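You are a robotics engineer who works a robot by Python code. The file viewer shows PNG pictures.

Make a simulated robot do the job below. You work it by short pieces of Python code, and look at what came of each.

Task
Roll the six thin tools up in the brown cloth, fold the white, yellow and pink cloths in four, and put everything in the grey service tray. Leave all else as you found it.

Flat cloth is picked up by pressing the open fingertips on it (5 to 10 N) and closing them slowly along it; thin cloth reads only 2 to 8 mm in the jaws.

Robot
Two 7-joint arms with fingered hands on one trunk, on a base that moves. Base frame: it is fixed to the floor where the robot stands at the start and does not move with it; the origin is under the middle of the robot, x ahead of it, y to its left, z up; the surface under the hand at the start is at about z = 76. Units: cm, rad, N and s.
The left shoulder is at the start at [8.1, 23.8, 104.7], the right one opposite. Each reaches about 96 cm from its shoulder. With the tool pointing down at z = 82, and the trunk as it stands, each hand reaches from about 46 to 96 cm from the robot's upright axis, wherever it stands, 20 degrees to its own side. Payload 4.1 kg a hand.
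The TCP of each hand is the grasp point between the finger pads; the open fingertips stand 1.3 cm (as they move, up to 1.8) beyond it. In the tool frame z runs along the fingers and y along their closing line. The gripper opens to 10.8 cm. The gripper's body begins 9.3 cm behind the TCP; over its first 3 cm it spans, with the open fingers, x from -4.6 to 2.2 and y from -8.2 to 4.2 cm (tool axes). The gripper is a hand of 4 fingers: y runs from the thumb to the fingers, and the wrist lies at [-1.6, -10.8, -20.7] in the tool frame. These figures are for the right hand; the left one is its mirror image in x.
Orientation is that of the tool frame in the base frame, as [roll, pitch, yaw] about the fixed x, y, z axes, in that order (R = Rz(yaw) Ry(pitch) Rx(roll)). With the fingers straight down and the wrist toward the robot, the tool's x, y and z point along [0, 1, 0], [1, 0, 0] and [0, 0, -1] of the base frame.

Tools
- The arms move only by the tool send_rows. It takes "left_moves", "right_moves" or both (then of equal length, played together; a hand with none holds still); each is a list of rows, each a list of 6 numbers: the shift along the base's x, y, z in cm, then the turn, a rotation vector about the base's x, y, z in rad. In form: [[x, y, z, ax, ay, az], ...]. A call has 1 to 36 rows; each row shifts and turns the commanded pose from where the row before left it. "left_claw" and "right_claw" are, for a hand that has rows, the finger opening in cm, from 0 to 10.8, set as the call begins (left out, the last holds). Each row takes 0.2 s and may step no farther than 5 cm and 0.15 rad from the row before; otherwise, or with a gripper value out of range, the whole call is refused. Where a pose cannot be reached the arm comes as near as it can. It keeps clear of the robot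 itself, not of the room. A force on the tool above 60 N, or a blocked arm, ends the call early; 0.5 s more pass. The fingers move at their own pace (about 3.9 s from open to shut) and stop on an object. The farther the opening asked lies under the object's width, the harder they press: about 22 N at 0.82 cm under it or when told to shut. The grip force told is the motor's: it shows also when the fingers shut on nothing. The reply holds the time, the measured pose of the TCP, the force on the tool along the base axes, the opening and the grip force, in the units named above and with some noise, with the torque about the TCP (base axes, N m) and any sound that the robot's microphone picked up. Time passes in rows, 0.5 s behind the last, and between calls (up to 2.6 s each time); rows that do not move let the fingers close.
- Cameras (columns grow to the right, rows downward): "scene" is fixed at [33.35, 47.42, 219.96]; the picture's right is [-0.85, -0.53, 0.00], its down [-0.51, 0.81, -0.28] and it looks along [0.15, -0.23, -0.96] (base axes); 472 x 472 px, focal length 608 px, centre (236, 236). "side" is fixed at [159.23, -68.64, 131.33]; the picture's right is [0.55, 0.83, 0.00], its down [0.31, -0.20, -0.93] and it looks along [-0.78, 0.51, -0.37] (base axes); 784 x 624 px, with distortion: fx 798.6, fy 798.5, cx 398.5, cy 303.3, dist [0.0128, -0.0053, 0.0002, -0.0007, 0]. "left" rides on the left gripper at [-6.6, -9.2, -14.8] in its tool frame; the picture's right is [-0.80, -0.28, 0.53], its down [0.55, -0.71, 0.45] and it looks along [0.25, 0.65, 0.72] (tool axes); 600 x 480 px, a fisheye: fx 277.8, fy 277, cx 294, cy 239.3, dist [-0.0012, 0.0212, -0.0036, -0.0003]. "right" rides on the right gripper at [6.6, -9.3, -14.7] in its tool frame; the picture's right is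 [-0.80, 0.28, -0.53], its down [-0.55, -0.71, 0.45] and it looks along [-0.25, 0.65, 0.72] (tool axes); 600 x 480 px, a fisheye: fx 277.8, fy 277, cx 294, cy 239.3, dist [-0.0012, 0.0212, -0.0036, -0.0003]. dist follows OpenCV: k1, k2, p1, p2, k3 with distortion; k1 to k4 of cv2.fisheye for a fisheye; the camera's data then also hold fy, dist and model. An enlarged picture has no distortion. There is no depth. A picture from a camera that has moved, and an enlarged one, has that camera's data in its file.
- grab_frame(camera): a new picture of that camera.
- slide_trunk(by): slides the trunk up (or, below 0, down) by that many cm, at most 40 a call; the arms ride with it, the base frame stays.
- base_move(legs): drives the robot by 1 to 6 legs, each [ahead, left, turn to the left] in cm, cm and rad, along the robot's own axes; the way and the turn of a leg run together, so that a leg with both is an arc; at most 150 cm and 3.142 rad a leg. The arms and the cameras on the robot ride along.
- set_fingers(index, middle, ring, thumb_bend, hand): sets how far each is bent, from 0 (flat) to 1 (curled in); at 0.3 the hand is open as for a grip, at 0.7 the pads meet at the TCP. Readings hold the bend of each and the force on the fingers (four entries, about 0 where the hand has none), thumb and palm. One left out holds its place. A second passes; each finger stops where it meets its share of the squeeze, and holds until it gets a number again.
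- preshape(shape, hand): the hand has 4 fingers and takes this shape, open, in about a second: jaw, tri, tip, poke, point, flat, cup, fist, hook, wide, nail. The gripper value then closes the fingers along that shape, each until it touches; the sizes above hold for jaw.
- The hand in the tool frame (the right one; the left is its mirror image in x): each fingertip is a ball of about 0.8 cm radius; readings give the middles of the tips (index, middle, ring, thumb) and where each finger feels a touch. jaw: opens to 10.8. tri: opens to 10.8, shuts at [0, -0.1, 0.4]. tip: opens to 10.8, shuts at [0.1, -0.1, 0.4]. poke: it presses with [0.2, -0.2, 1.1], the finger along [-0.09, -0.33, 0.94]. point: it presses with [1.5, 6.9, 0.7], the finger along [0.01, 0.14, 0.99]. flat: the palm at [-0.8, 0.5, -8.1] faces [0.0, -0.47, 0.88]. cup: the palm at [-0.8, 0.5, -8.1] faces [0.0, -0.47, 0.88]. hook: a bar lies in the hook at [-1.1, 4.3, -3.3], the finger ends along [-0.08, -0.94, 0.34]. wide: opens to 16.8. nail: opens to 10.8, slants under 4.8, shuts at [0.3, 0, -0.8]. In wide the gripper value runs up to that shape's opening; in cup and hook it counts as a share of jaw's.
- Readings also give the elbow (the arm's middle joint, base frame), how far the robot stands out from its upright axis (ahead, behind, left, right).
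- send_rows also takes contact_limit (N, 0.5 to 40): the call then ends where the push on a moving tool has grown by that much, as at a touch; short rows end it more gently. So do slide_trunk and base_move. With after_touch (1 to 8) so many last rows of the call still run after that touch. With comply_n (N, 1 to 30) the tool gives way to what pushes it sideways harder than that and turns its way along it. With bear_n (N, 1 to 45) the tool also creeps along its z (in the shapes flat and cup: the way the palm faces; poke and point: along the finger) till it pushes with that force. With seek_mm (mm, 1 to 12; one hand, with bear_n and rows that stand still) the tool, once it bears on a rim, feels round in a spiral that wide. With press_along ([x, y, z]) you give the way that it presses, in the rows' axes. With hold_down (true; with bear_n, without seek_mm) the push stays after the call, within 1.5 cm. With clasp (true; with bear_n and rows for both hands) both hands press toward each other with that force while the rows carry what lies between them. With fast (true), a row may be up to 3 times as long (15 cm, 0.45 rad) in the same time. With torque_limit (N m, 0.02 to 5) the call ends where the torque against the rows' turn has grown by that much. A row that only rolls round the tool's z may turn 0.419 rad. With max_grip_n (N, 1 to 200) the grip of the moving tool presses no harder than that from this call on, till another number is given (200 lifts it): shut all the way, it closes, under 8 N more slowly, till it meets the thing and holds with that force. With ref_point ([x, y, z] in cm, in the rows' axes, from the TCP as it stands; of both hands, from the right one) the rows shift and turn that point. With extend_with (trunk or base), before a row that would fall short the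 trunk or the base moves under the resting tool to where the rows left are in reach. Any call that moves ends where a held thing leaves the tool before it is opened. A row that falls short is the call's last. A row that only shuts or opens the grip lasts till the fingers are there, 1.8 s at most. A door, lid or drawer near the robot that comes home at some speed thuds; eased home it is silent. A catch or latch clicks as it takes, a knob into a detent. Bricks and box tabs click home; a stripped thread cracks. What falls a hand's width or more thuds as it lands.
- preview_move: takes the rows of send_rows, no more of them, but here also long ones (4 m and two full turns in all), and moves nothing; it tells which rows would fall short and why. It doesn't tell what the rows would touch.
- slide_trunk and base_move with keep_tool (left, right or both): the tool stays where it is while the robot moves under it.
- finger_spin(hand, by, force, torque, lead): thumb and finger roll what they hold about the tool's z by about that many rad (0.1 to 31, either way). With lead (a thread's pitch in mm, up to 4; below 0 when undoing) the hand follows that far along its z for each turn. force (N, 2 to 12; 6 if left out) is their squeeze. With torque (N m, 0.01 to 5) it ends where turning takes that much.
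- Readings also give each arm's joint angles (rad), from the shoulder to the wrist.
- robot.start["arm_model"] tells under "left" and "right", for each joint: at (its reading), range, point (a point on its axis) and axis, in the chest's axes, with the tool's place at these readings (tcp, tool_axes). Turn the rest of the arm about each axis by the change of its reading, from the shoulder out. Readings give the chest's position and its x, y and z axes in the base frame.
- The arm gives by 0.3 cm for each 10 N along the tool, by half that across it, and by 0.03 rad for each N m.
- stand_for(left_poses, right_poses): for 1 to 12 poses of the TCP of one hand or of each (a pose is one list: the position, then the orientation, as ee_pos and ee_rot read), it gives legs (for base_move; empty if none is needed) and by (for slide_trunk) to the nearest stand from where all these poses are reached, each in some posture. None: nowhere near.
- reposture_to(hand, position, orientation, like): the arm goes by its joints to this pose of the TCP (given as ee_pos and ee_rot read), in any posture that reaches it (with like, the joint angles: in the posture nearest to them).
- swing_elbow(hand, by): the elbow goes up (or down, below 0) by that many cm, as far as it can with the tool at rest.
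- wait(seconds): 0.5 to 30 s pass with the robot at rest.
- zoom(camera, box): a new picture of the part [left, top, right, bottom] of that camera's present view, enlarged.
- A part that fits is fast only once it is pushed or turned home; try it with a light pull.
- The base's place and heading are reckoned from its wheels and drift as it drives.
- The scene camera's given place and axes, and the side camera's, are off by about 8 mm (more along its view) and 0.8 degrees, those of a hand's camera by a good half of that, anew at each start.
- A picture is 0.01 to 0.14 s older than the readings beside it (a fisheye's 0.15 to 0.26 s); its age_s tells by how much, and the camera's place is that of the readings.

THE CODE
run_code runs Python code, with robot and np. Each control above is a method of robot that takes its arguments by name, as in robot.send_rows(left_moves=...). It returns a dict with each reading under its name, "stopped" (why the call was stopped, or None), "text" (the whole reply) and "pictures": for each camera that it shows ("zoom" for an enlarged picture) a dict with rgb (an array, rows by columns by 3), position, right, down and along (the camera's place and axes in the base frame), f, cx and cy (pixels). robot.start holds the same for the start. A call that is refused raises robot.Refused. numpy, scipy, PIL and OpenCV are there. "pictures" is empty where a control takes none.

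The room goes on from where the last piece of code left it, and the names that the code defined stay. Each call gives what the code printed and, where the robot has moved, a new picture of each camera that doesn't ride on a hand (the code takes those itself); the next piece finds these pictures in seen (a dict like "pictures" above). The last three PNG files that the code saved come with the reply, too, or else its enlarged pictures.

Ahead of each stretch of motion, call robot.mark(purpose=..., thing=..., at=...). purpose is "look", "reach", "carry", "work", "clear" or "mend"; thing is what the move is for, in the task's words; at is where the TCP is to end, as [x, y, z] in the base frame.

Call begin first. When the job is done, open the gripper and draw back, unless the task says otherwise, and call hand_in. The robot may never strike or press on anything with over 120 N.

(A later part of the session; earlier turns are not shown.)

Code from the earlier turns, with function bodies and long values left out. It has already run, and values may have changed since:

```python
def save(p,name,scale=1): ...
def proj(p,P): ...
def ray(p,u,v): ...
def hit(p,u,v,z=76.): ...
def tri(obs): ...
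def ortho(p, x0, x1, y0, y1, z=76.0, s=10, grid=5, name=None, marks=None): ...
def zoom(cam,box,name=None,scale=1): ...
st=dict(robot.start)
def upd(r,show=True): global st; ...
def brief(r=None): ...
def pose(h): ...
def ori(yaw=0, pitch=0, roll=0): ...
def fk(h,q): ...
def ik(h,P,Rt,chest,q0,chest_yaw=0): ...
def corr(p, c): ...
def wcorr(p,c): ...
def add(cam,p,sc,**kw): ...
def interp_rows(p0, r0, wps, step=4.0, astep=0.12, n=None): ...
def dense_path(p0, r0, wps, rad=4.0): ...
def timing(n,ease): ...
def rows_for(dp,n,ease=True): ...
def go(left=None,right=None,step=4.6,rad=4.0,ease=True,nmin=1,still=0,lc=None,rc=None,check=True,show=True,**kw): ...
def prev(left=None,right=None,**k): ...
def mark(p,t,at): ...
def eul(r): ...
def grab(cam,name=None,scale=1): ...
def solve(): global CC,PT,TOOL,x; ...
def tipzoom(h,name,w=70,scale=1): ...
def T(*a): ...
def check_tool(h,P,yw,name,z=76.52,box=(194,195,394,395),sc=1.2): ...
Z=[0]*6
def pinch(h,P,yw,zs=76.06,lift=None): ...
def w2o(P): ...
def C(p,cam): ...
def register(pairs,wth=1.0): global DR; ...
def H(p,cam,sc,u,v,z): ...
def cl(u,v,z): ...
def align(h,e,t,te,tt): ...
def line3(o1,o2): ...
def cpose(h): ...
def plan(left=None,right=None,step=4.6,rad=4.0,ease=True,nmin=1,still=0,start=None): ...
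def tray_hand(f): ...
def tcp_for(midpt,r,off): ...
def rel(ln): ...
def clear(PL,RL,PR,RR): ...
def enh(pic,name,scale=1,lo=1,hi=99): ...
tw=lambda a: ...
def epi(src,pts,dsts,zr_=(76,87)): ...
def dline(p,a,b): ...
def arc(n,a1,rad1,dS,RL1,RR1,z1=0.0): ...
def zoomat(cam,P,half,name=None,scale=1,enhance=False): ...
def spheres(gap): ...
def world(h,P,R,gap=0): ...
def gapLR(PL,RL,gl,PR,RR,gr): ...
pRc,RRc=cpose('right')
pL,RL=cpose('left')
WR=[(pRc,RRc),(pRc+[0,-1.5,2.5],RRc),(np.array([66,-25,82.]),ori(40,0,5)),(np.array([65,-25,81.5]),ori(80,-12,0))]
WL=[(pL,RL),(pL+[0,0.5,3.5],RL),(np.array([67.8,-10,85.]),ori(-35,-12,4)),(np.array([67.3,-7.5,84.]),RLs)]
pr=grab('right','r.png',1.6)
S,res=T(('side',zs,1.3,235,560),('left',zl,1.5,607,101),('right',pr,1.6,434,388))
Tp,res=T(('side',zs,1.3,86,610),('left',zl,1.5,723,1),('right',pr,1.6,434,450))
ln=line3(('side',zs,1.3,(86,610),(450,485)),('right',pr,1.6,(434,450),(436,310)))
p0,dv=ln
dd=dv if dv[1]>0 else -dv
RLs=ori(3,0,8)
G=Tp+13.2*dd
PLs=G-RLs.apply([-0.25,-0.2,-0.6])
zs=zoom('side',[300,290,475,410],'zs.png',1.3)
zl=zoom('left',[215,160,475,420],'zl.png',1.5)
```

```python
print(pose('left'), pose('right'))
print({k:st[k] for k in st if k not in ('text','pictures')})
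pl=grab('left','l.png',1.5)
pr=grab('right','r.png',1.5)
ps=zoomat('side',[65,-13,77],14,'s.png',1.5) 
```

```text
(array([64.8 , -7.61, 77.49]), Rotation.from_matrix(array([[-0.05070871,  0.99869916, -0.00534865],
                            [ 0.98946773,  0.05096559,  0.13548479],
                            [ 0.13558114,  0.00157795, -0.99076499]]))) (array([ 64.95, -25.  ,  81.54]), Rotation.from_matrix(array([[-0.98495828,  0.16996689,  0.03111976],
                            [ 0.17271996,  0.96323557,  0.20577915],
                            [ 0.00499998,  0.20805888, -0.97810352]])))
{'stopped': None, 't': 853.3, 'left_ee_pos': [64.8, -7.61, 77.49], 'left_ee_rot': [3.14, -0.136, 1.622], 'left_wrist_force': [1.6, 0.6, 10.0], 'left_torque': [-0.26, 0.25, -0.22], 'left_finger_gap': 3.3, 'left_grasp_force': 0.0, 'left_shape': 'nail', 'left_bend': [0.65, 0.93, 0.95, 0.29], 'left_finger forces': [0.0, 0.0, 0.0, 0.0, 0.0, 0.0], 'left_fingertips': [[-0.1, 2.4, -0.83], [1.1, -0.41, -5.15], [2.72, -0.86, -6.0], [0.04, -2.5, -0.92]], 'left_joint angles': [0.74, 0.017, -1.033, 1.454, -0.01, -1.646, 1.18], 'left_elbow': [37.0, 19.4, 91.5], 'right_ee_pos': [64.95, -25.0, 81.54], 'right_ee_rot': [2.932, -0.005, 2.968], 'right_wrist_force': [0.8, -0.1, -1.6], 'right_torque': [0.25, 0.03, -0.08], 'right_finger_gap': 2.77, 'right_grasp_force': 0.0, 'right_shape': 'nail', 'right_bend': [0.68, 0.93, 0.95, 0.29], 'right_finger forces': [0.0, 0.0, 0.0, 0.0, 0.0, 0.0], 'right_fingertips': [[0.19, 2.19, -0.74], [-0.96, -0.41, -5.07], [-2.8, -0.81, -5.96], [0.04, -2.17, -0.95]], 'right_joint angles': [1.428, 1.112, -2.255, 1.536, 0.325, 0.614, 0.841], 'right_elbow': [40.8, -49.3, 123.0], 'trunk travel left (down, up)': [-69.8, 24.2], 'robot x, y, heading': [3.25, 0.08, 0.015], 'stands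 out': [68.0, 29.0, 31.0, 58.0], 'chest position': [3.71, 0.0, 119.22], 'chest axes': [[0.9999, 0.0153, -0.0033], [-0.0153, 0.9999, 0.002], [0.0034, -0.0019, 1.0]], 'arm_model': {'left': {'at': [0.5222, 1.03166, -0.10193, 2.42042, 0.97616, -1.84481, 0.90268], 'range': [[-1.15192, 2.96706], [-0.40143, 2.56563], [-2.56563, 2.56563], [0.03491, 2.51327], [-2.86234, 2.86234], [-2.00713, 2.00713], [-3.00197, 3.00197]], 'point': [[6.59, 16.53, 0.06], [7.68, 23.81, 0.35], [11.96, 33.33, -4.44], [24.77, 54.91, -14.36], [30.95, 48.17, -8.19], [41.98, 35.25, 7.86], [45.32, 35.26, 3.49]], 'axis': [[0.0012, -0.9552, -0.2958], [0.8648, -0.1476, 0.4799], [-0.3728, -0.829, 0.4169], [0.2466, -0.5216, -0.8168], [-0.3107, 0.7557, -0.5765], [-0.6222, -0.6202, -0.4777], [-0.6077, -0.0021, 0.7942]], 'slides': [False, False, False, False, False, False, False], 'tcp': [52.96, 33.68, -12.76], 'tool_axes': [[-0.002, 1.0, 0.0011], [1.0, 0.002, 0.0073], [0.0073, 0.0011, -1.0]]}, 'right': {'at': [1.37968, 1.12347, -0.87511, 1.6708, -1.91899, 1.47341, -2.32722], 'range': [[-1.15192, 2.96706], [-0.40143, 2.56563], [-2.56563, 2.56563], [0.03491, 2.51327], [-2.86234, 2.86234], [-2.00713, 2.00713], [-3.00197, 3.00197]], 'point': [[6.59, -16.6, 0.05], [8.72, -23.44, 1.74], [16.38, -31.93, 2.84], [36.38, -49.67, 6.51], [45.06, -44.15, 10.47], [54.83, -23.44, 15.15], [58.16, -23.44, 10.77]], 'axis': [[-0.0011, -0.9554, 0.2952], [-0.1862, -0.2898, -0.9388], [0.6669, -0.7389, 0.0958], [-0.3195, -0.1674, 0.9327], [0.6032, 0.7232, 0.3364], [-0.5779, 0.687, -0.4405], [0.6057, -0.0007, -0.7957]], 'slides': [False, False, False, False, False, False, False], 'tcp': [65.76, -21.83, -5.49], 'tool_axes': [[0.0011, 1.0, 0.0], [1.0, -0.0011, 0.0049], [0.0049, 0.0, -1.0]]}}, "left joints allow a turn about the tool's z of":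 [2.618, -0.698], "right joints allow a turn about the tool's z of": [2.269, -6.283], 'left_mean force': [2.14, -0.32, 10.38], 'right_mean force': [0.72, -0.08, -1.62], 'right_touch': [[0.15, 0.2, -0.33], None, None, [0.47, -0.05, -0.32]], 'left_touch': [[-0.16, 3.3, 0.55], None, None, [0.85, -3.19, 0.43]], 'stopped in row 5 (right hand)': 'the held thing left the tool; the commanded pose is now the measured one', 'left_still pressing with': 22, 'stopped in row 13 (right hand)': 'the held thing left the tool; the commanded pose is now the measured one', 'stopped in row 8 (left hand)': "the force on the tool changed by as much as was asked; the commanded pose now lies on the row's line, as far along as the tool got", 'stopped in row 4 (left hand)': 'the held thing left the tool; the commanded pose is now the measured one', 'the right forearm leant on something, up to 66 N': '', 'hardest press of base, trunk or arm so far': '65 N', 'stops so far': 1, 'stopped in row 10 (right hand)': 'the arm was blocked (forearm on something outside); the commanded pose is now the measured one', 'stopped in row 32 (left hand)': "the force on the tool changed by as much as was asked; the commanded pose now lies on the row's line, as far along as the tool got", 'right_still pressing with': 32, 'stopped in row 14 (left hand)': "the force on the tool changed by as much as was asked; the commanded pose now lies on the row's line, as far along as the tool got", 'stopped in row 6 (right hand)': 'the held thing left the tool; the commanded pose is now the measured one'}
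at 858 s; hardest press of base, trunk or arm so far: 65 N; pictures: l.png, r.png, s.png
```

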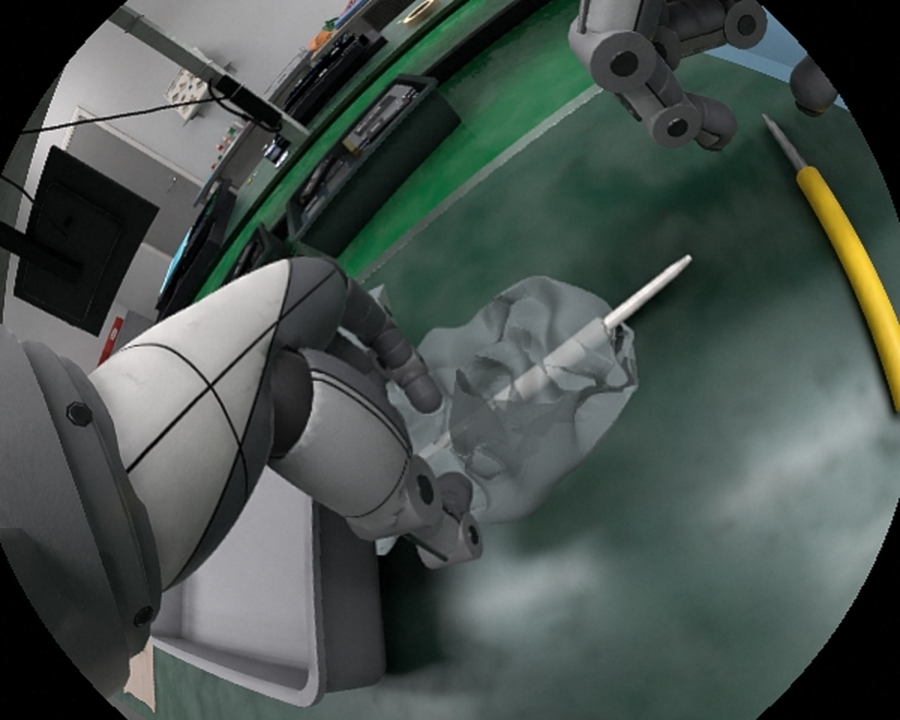

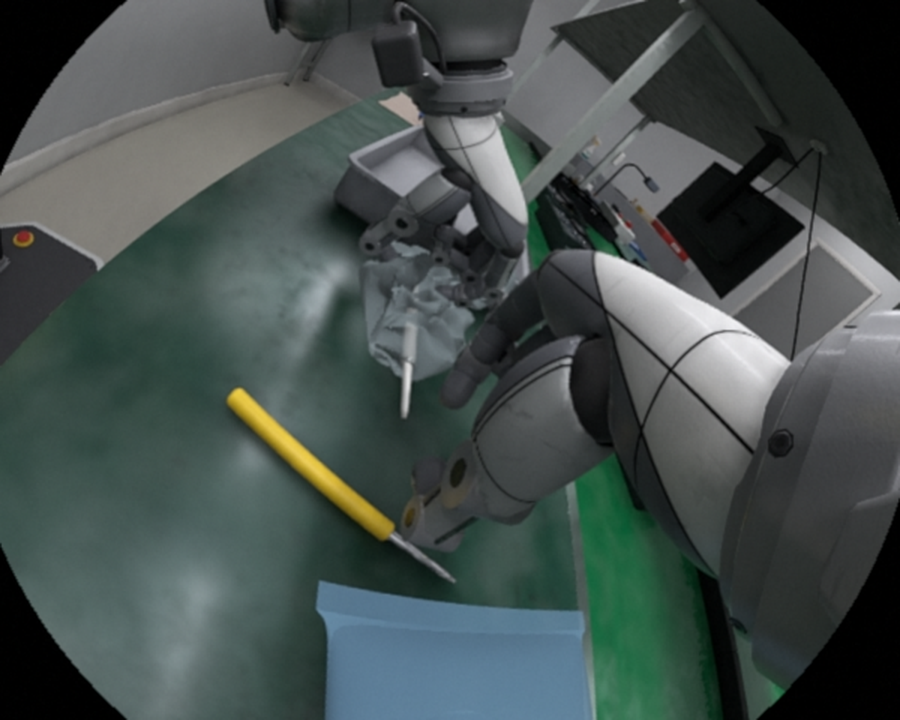

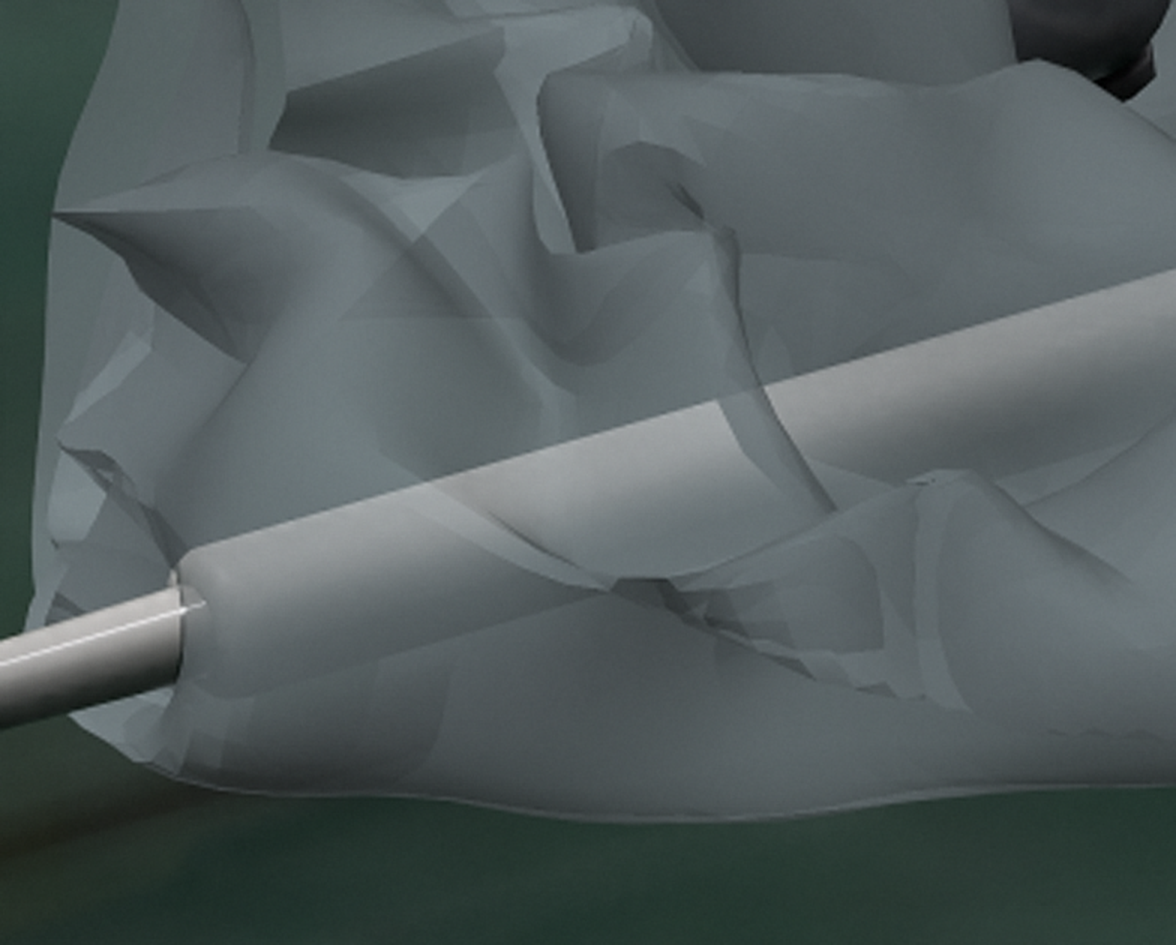

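```python
ps=zoomat('side',[65,-13,77],55,'s.png',1.3)
pl=zoomat('left',[65,-14,77],90,'l.png',1.3)
pr=zoomat('right',[65,-14,77],70,'r.png',1.3)
```

```text
at 862 s; hardest press of base, trunk or arm so far: 65 N; pictures: s.png, l.png, r.png
```

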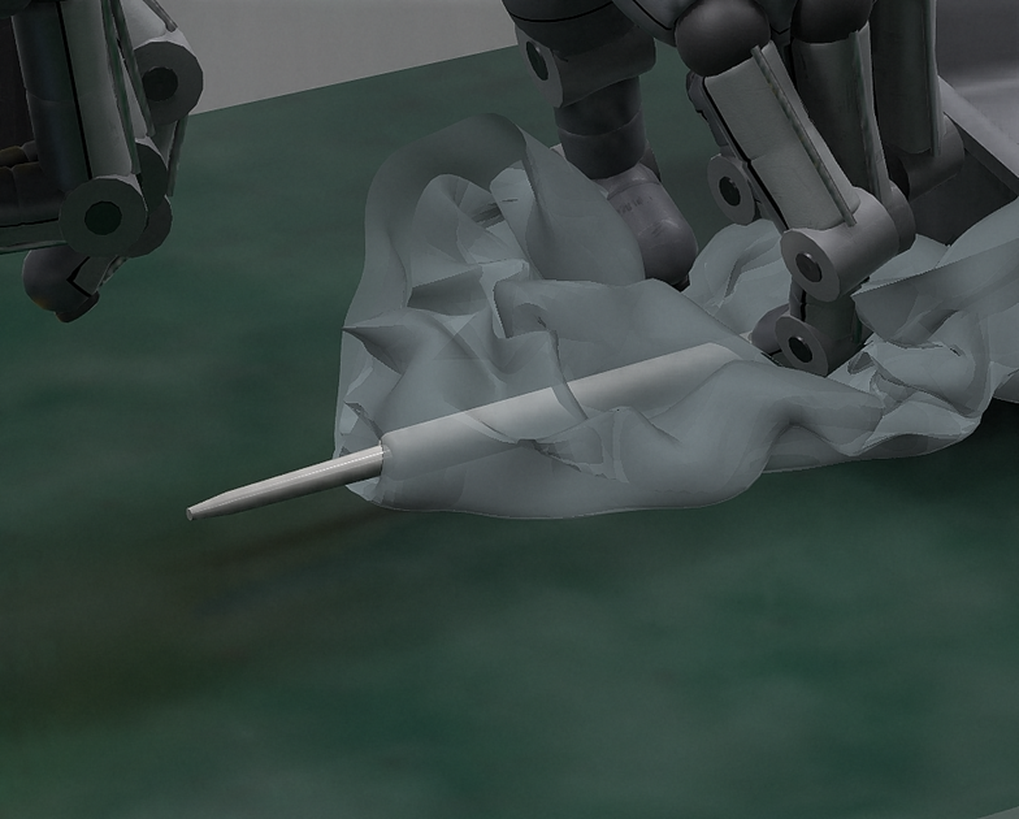

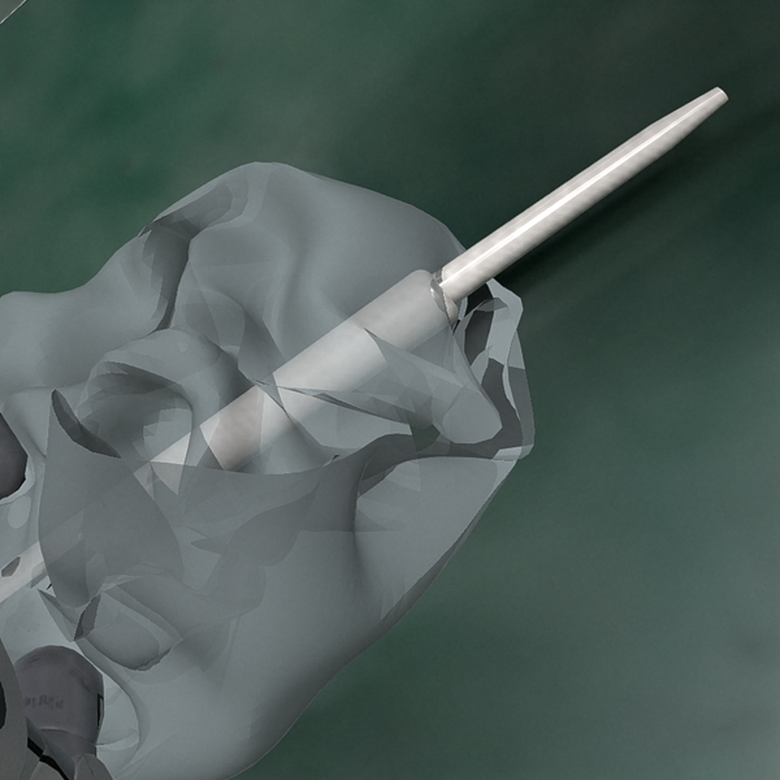

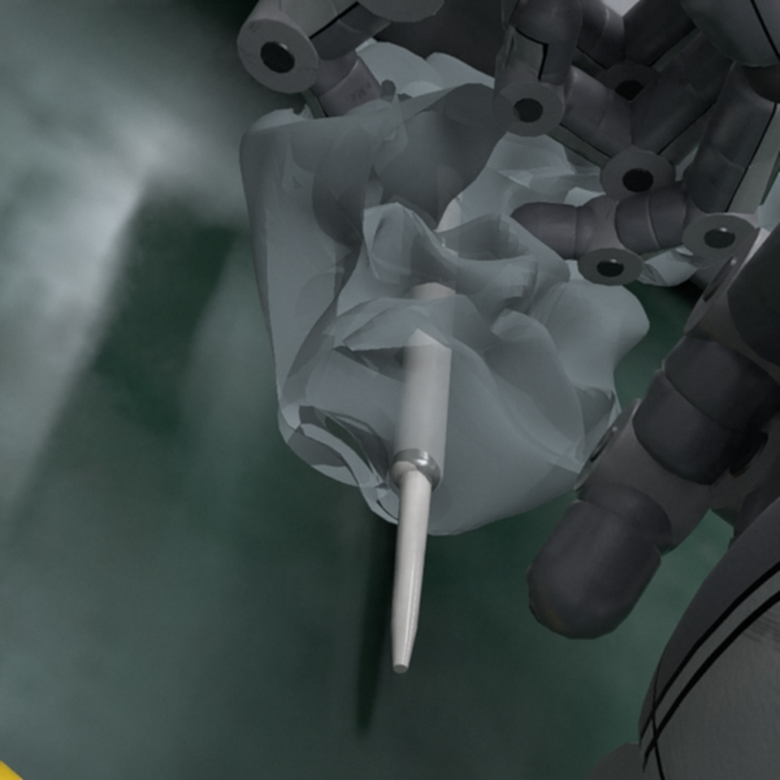

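```python
mark('mend','silver tool in the grey sleeve',[64.8,-7.6,77.4])
r=upd(robot.send_rows(left_moves=[Z]*8,left_claw=0,max_grip_n=25,bear_n=9))
robot.wait(seconds=0.5)
ps=zoomat('side',[65,-13,77],55,'s.png',1.3)
pl=zoomat('left',[65,-12,77],110,'l.png',1.3)
pr=zoomat('right',[65,-13,77],70,'r.png',1.3)
print(st['left_fingertips'],st['left_finger forces'],st['left_touch'])
```

```text
t=865.3 stopped=None
 L p=[64.77, -7.47, 77.29] r=[3.138, -0.138, 1.622] F=[-1.0, -0.3, 8.6] gap=0.74 g=22.4 elb=[36.9, 19.5, 91.4]
 R p=[64.95, -24.99, 81.55] r=[2.932, -0.005, 2.968] F=[0.8, -0.2, -1.5] gap=2.77 g=0.1 elb=[40.8, -49.3, 123.0]
[[-0.3, 1.12, -0.74], [1.03, -0.27, -6.4], [2.67, -0.38, -7.16], [-0.23, -0.55, -1.11]] [0.8, 0.1, 0.0, 0.1, 0.0, 0.0] [[-0.6, 0.83, -0.05], None, None, None]
at 867 s; hardest press of base, trunk or arm so far: 65 N; pictures: scene, side, s.png, l.png, r.png
```

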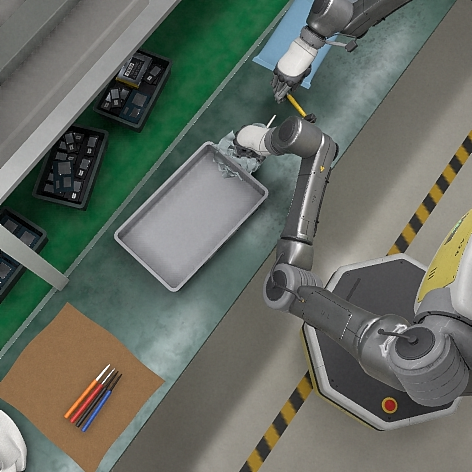

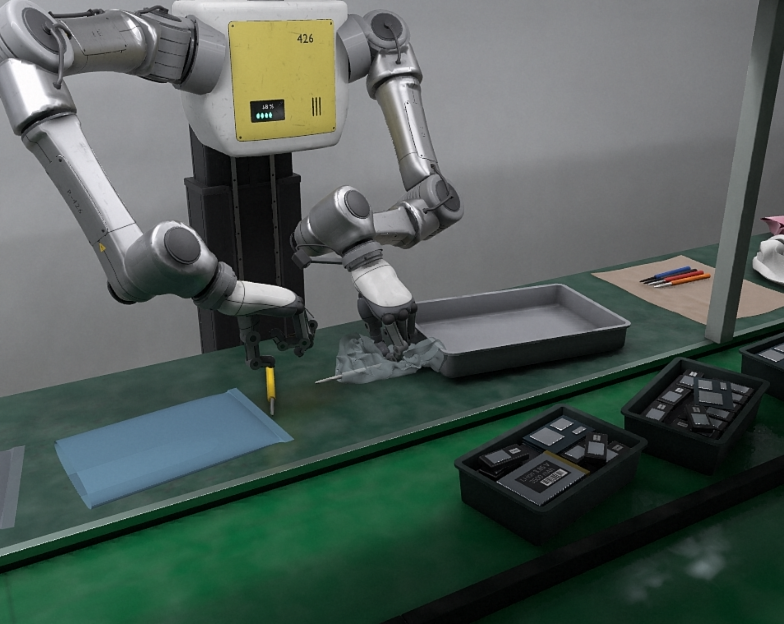

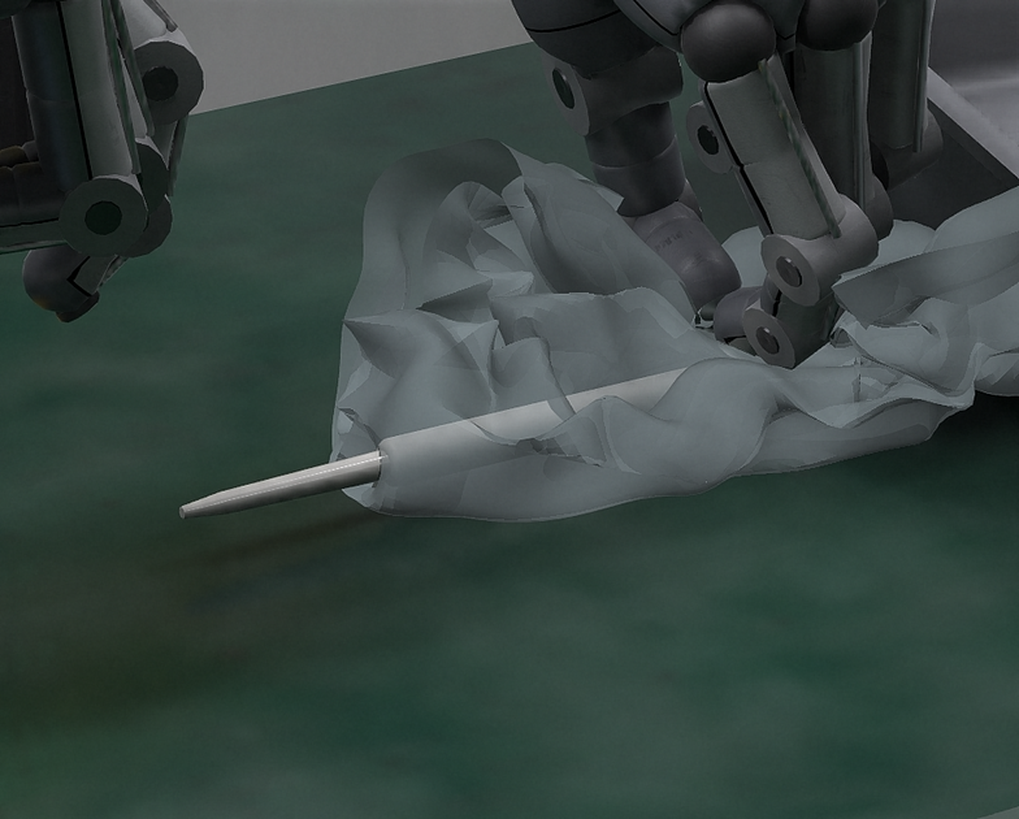

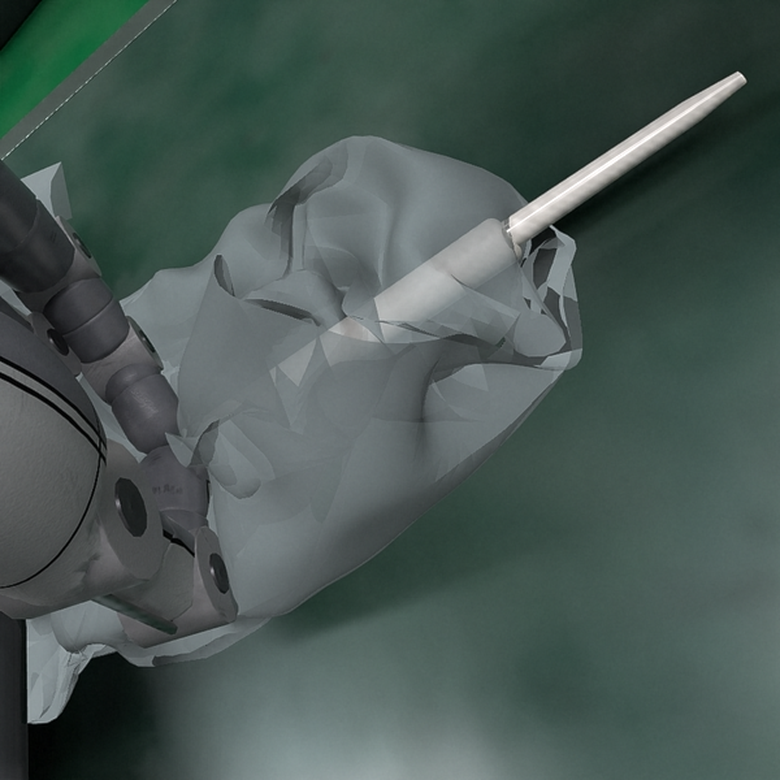

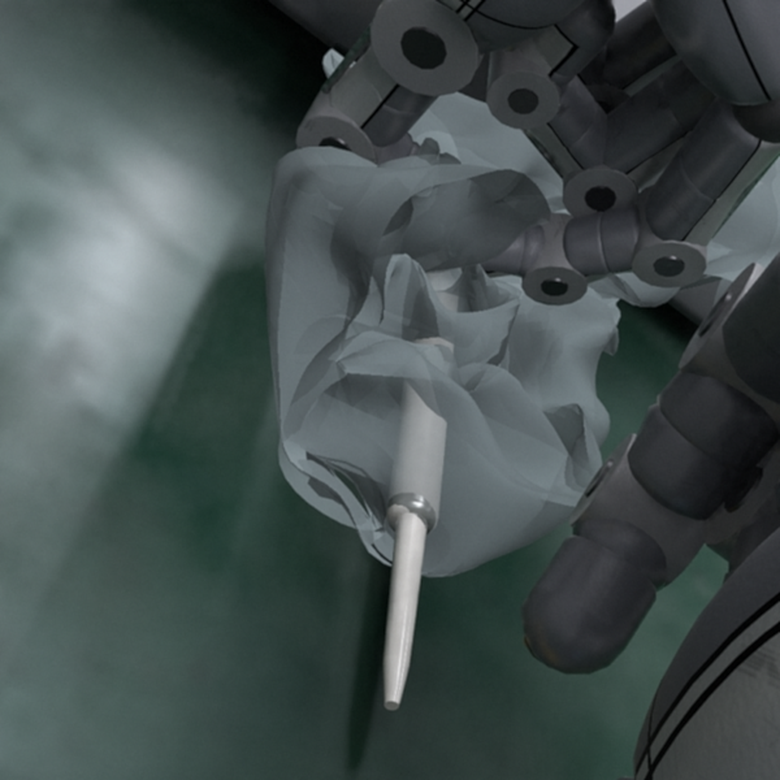

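```python
PL,RL=pose('left')
for yw in [60,75,85,95]:
    for pt in [-10,-15,-20,-25]:
        print(yw,pt,[np.round(gapLR(PL,RL,0.3,np.array([63.7,y,76.4]),ori(yw,pt,0),3.0),2) if np.isscalar(gapLR(PL,RL,0.3,np.array([63.7,y,76.4]),ori(yw,pt,0),3.0)) else gapLR(PL,RL,0.3,np.array([63.7,y,76.4]),ori(yw,pt,0),3.0) for y in (-16.2,)])
s=1.3
print('tip',T(('side',ps,s,182,513),('left',pl,s,742,76),('right',pr,s,392,706)))
print('shoulder',T(('side',ps,s,382,466),('left',pl,s,510,232),('right',pr,s,411,513)))
print('lobe outer',T(('left',pl,s,580,358),('right',pr,s,281,448)))
print('lobe inner',T(('left',pl,s,562,228),('right',pr,s,380,562)))
```

```text
60 -10 [(2.2, 12, 4)]
60 -15 [(2.8, 12, 4)]
60 -20 [(3.1, 15, 12)]
60 -25 [(3.4, 15, 12)]
75 -10 [(2.2, 12, 4)]
75 -15 [(2.9, 12, 4)]
75 -20 [(3.2, 7, 2)]
75 -25 [(3.5, 7, 2)]
85 -10 [(2.3, 12, 4)]
85 -15 [(2.6, 7, 2)]
85 -20 [(3.0, 7, 2)]
85 -25 [(3.3, 7, 2)]
95 -10 [(2.2, 7, 2)]
95 -15 [(2.5, 7, 2)]
95 -20 [(2.9, 7, 2)]
95 -25 [(3.3, 7, 2)]
tip (array([ 65.52, -20.75,  77.07]), array([0.07, 0.04, 0.05]))
shoulder (array([ 65.48, -16.22,  77.  ]), array([0.08, 0.06, 0.11]))
lobe outer (array([ 62.65, -15.95,  76.83]), array([0.03, 0.03]))
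lobe inner (array([ 65.27, -17.06,  76.42]), array([0.02, 0.02]))
at 867 s; hardest press of base, trunk or arm so far: 65 N; pictures: none, as the robot has not moved
```

```python
mark('mend','grey sleeve (film at the silver tool)',[63.9,-16.3,76.4])
r=upd(robot.send_rows(left_moves=[Z]*4,bear_n=16,hold_down=True))
Rr=ori(85,-8,0)
r=go(right=[([63.9,-17.5,80.5],Rr),([63.9,-16.5,78.6],Rr)],rc=3.0)
r=go(right=[([63.9,-16.4,76.0],Rr)],step=0.6,ease=False,contact_limit=7)
robot.wait(seconds=0.5)
ps=zoomat('side',[65,-13,77],55,'s.png',1.3)
pl=zoomat('left',[65,-14,77],110,'l.png',1.3)
pr=zoomat('right',[64.5,-15,77],90,'r.png',1.3)
```

```text
t=868.4 stopped=None
 L p=[64.81, -7.48, 77.1] r=[3.133, -0.134, 1.623] F=[2.0, -0.2, 15.6] gap=0.7 g=21.8 elb=[36.8, 19.5, 91.3]
 R p=[64.94, -24.99, 81.55] r=[2.932, -0.005, 2.968] F=[0.7, -0.2, -1.6] gap=2.77 g=0.0 elb=[40.8, -49.3, 123.0]
t=869.6 stopped=None
 L p=[64.85, -7.42, 77.07] r=[3.133, -0.134, 1.623] F=[2.1, 1.2, 15.2] gap=0.71 g=22.2 elb=[36.8, 19.5, 91.3]
 R p=[63.83, -16.44, 78.61] r=[3.004, 0.003, 3.059] F=[1.8, -1.9, 0.8] gap=2.95 g=0.1 elb=[44.5, -44.7, 121.5]
t=871.5 stopped=stopped in row 5 (right hand): the force on the tool changed by as much as was asked; the commanded pose now lies on the row's line, as far along as the tool got
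 L p=[64.84, -7.41, 77.05] r=[3.133, -0.134, 1.623] F=[2.6, 1.7, 15.5] gap=0.63 g=22.1 elb=[36.8, 19.5, 91.3]
 R p=[63.93, -16.38, 76.37] r=[2.993, 0.002, 3.052] F=[0.5, -2.1, 1.9] gap=3.02 g=0.2 elb=[44.6, -44.5, 119.3]
at 873 s; hardest press of base, trunk or arm so far: 65 N; pictures: scene, side, s.png, l.png, r.png
```

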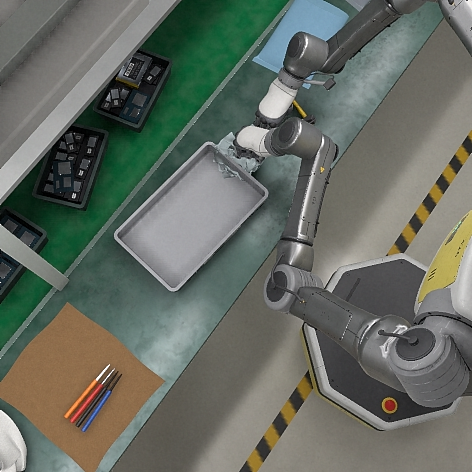

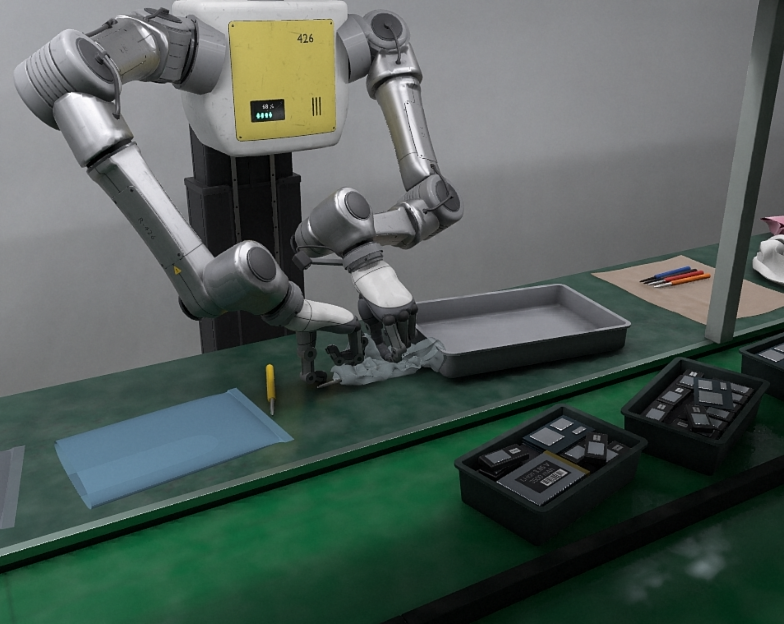

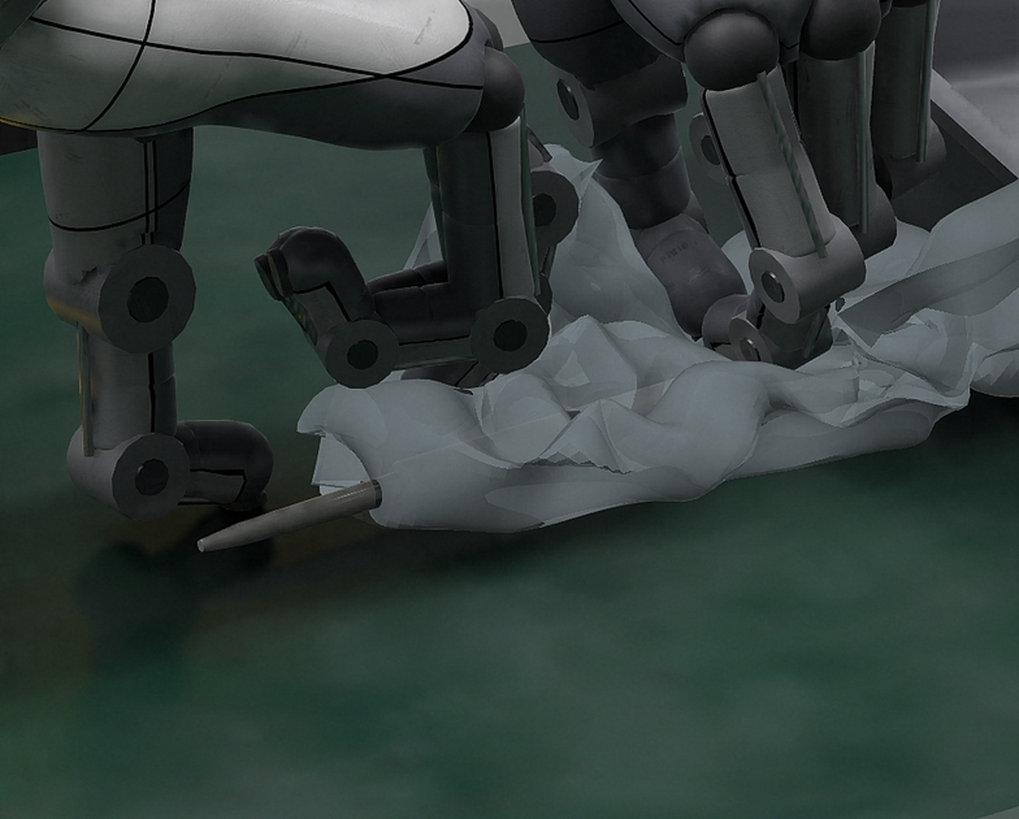

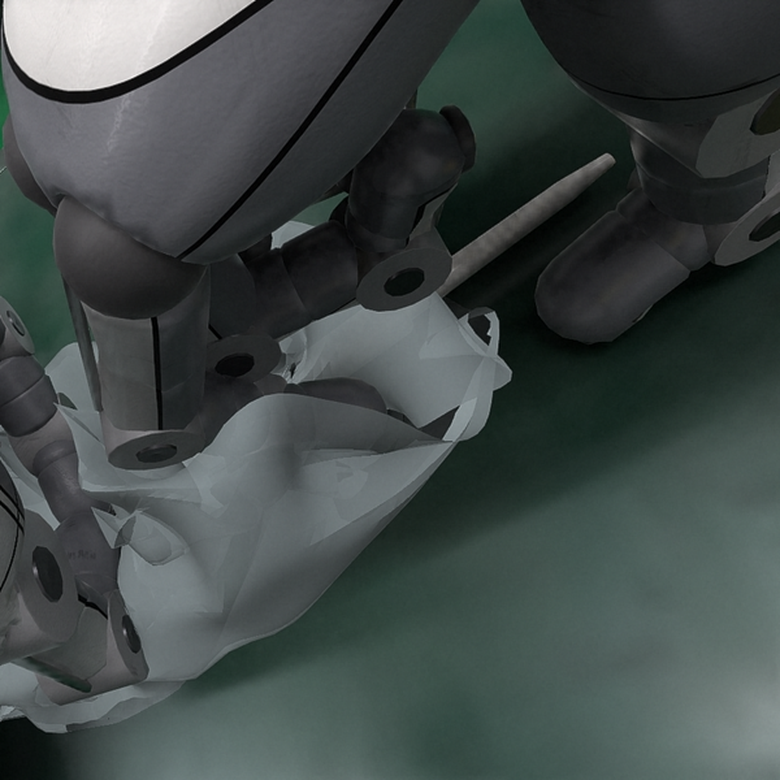

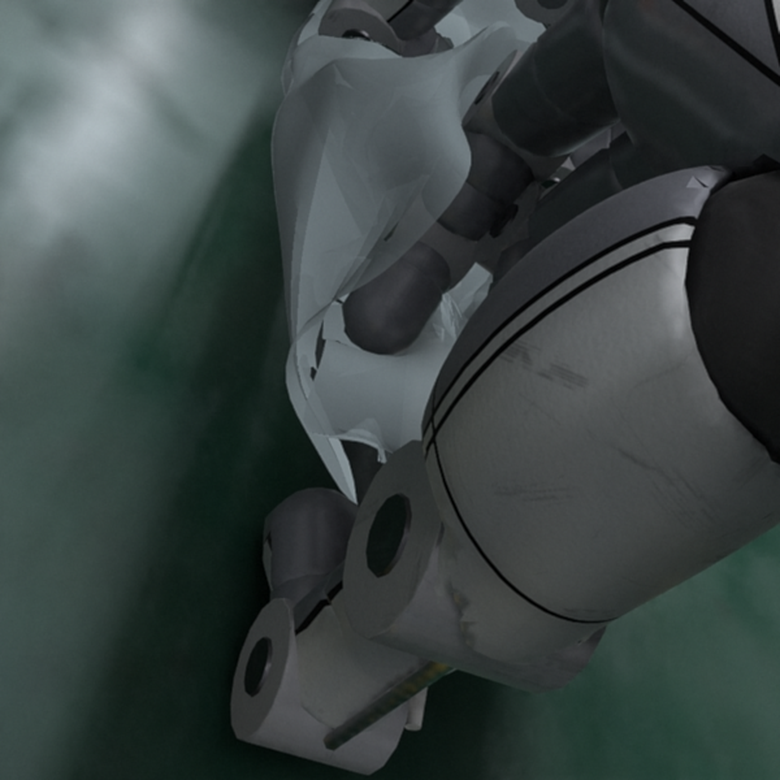

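```python
r=upd(robot.send_rows(right_moves=[Z]*9,right_claw=0,max_grip_n=25,bear_n=5))
robot.wait(seconds=0.5)
ps=zoomat('side',[65,-13,77],55,'s.png',1.3)
pl=zoomat('left',[65,-14,77],110,'l.png',1.3)
pr=zoomat('right',[64.5,-15,77],90,'r.png',1.3)
print(st['right_fingertips'],st['right_finger forces'],st['right_touch'])
```

```text
t=879.4 stopped=None
 L p=[64.84, -7.44, 77.05] r=[3.133, -0.134, 1.621] F=[2.9, 2.6, 17.1] gap=0.26 g=21.5 elb=[36.8, 19.5, 91.3]
 R p=[63.93, -16.34, 76.14] r=[2.997, 0.003, 3.052] F=[0.9, -1.9, 4.4] gap=0.2 g=21.7 elb=[44.7, -44.4, 119.1]
[[0.43, 0.78, -0.82], [-0.91, -0.29, -6.28], [-2.76, -0.33, -7.09], [0.19, -0.86, -0.84]] [0.0, 0.0, 0.0, 0.1, 0.0, 0.1] [[0.15, 0.2, -0.33], None, None, [0.47, -0.05, -0.32]]
at 881 s; hardest press of base, trunk or arm so far: 65 N; pictures: scene, side, s.png, l.png, r.png
```

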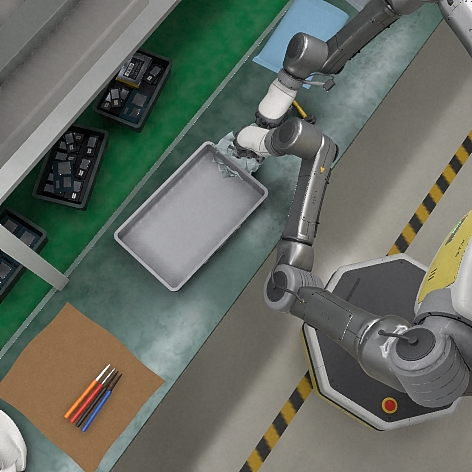

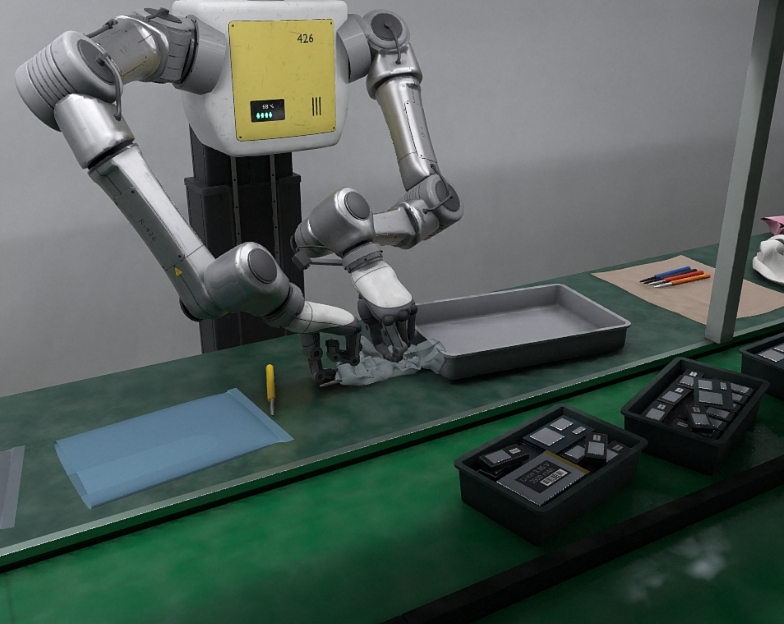

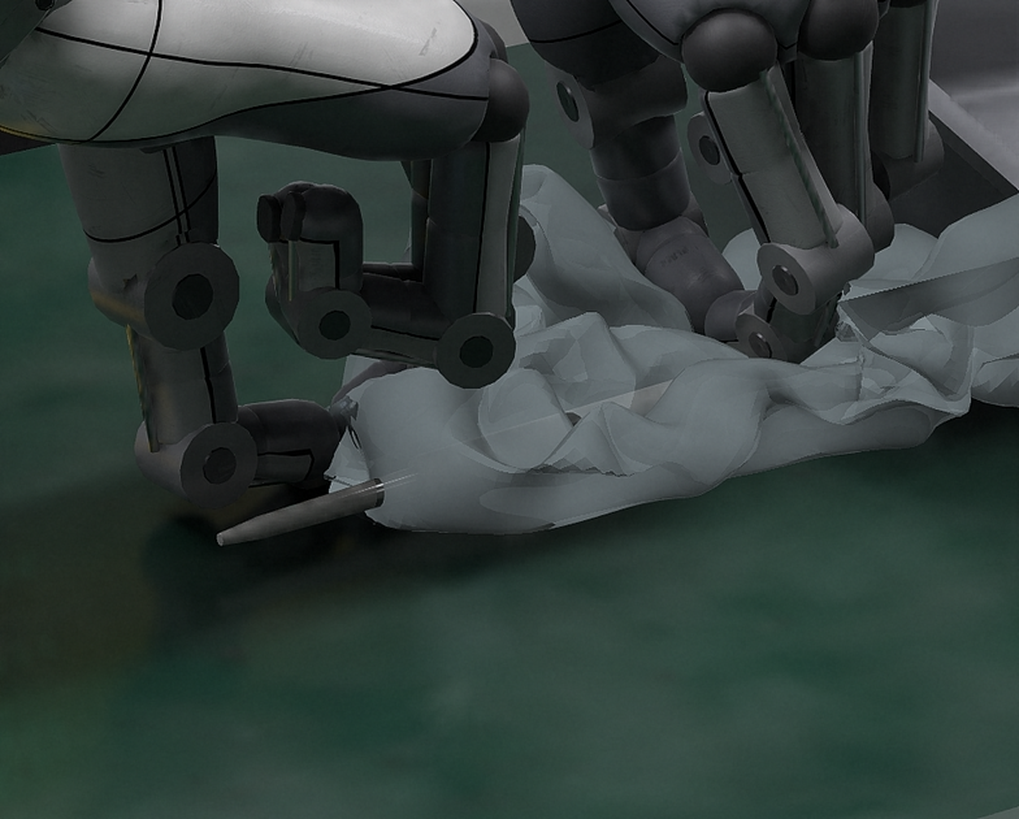

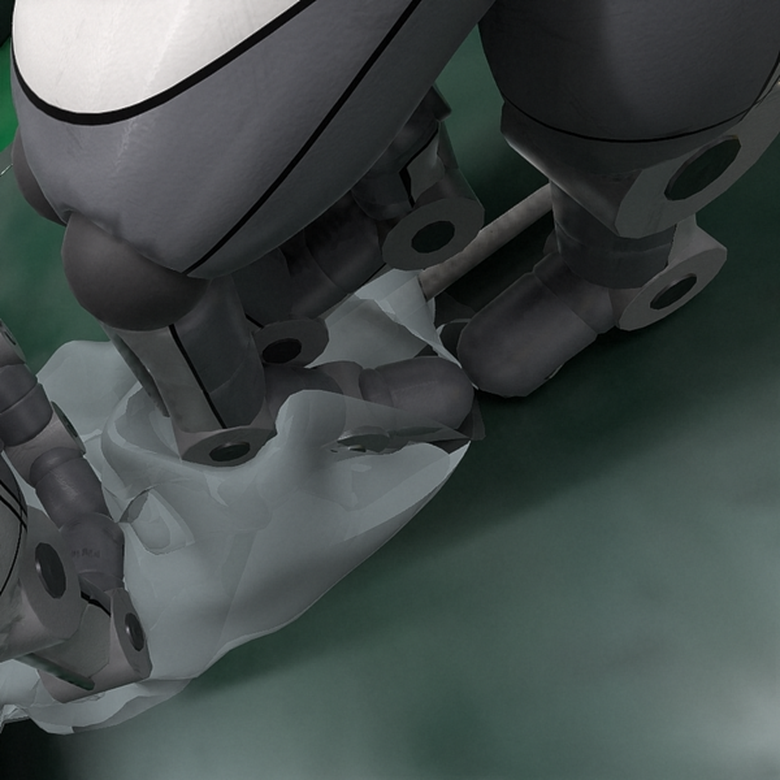

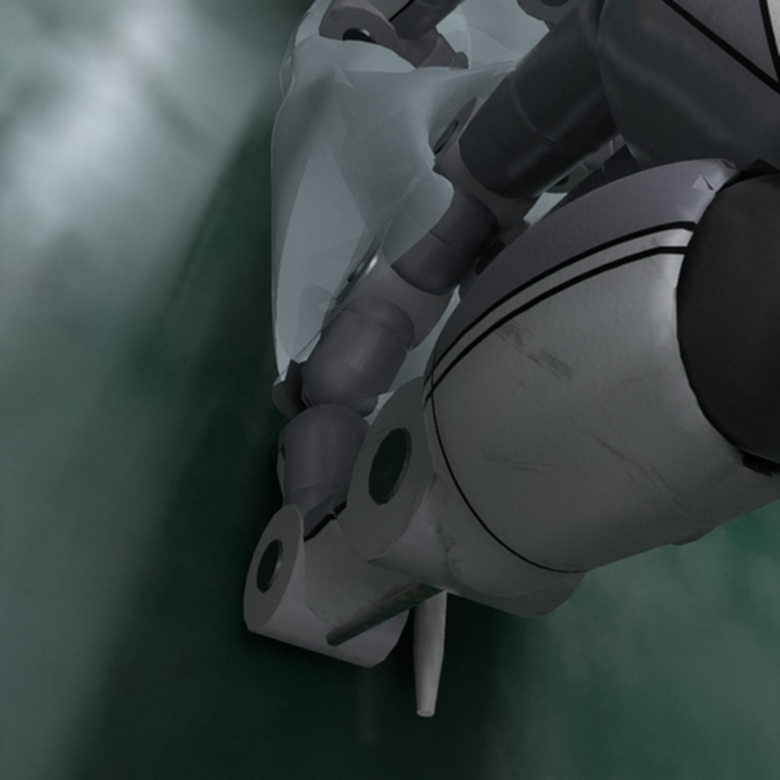

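```python
P,Rr=cpose('right')
r=go(right=[([64.0,-17.3,76.5],Rr),([64.2,-19.5,76.7],Rr)],step=0.6,ease=False,still=2)
robot.wait(seconds=0.5)
ps=zoomat('side',[65,-15,77],55,'s.png',1.3)
pl=zoomat('left',[65,-15,77],110,'l.png',1.3)
pr=zoomat('right',[64.5,-17,77],90,'r.png',1.3)
```

```text
t=885.9 stopped=None
 L p=[64.76, -7.69, 77.04] r=[3.133, -0.133, 1.619] F=[1.8, -4.1, 16.2] gap=0.24 g=22.0 elb=[36.8, 19.3, 91.3]
 R p=[64.18, -19.14, 76.72] r=[2.997, 0.002, 3.056] F=[0.6, 9.1, -1.5] gap=0.0 g=22.5 elb=[43.9, -45.6, 119.8]
at 888 s; hardest press of base, trunk or arm so far: 65 N; pictures: scene, side, s.png, l.png, r.png
```

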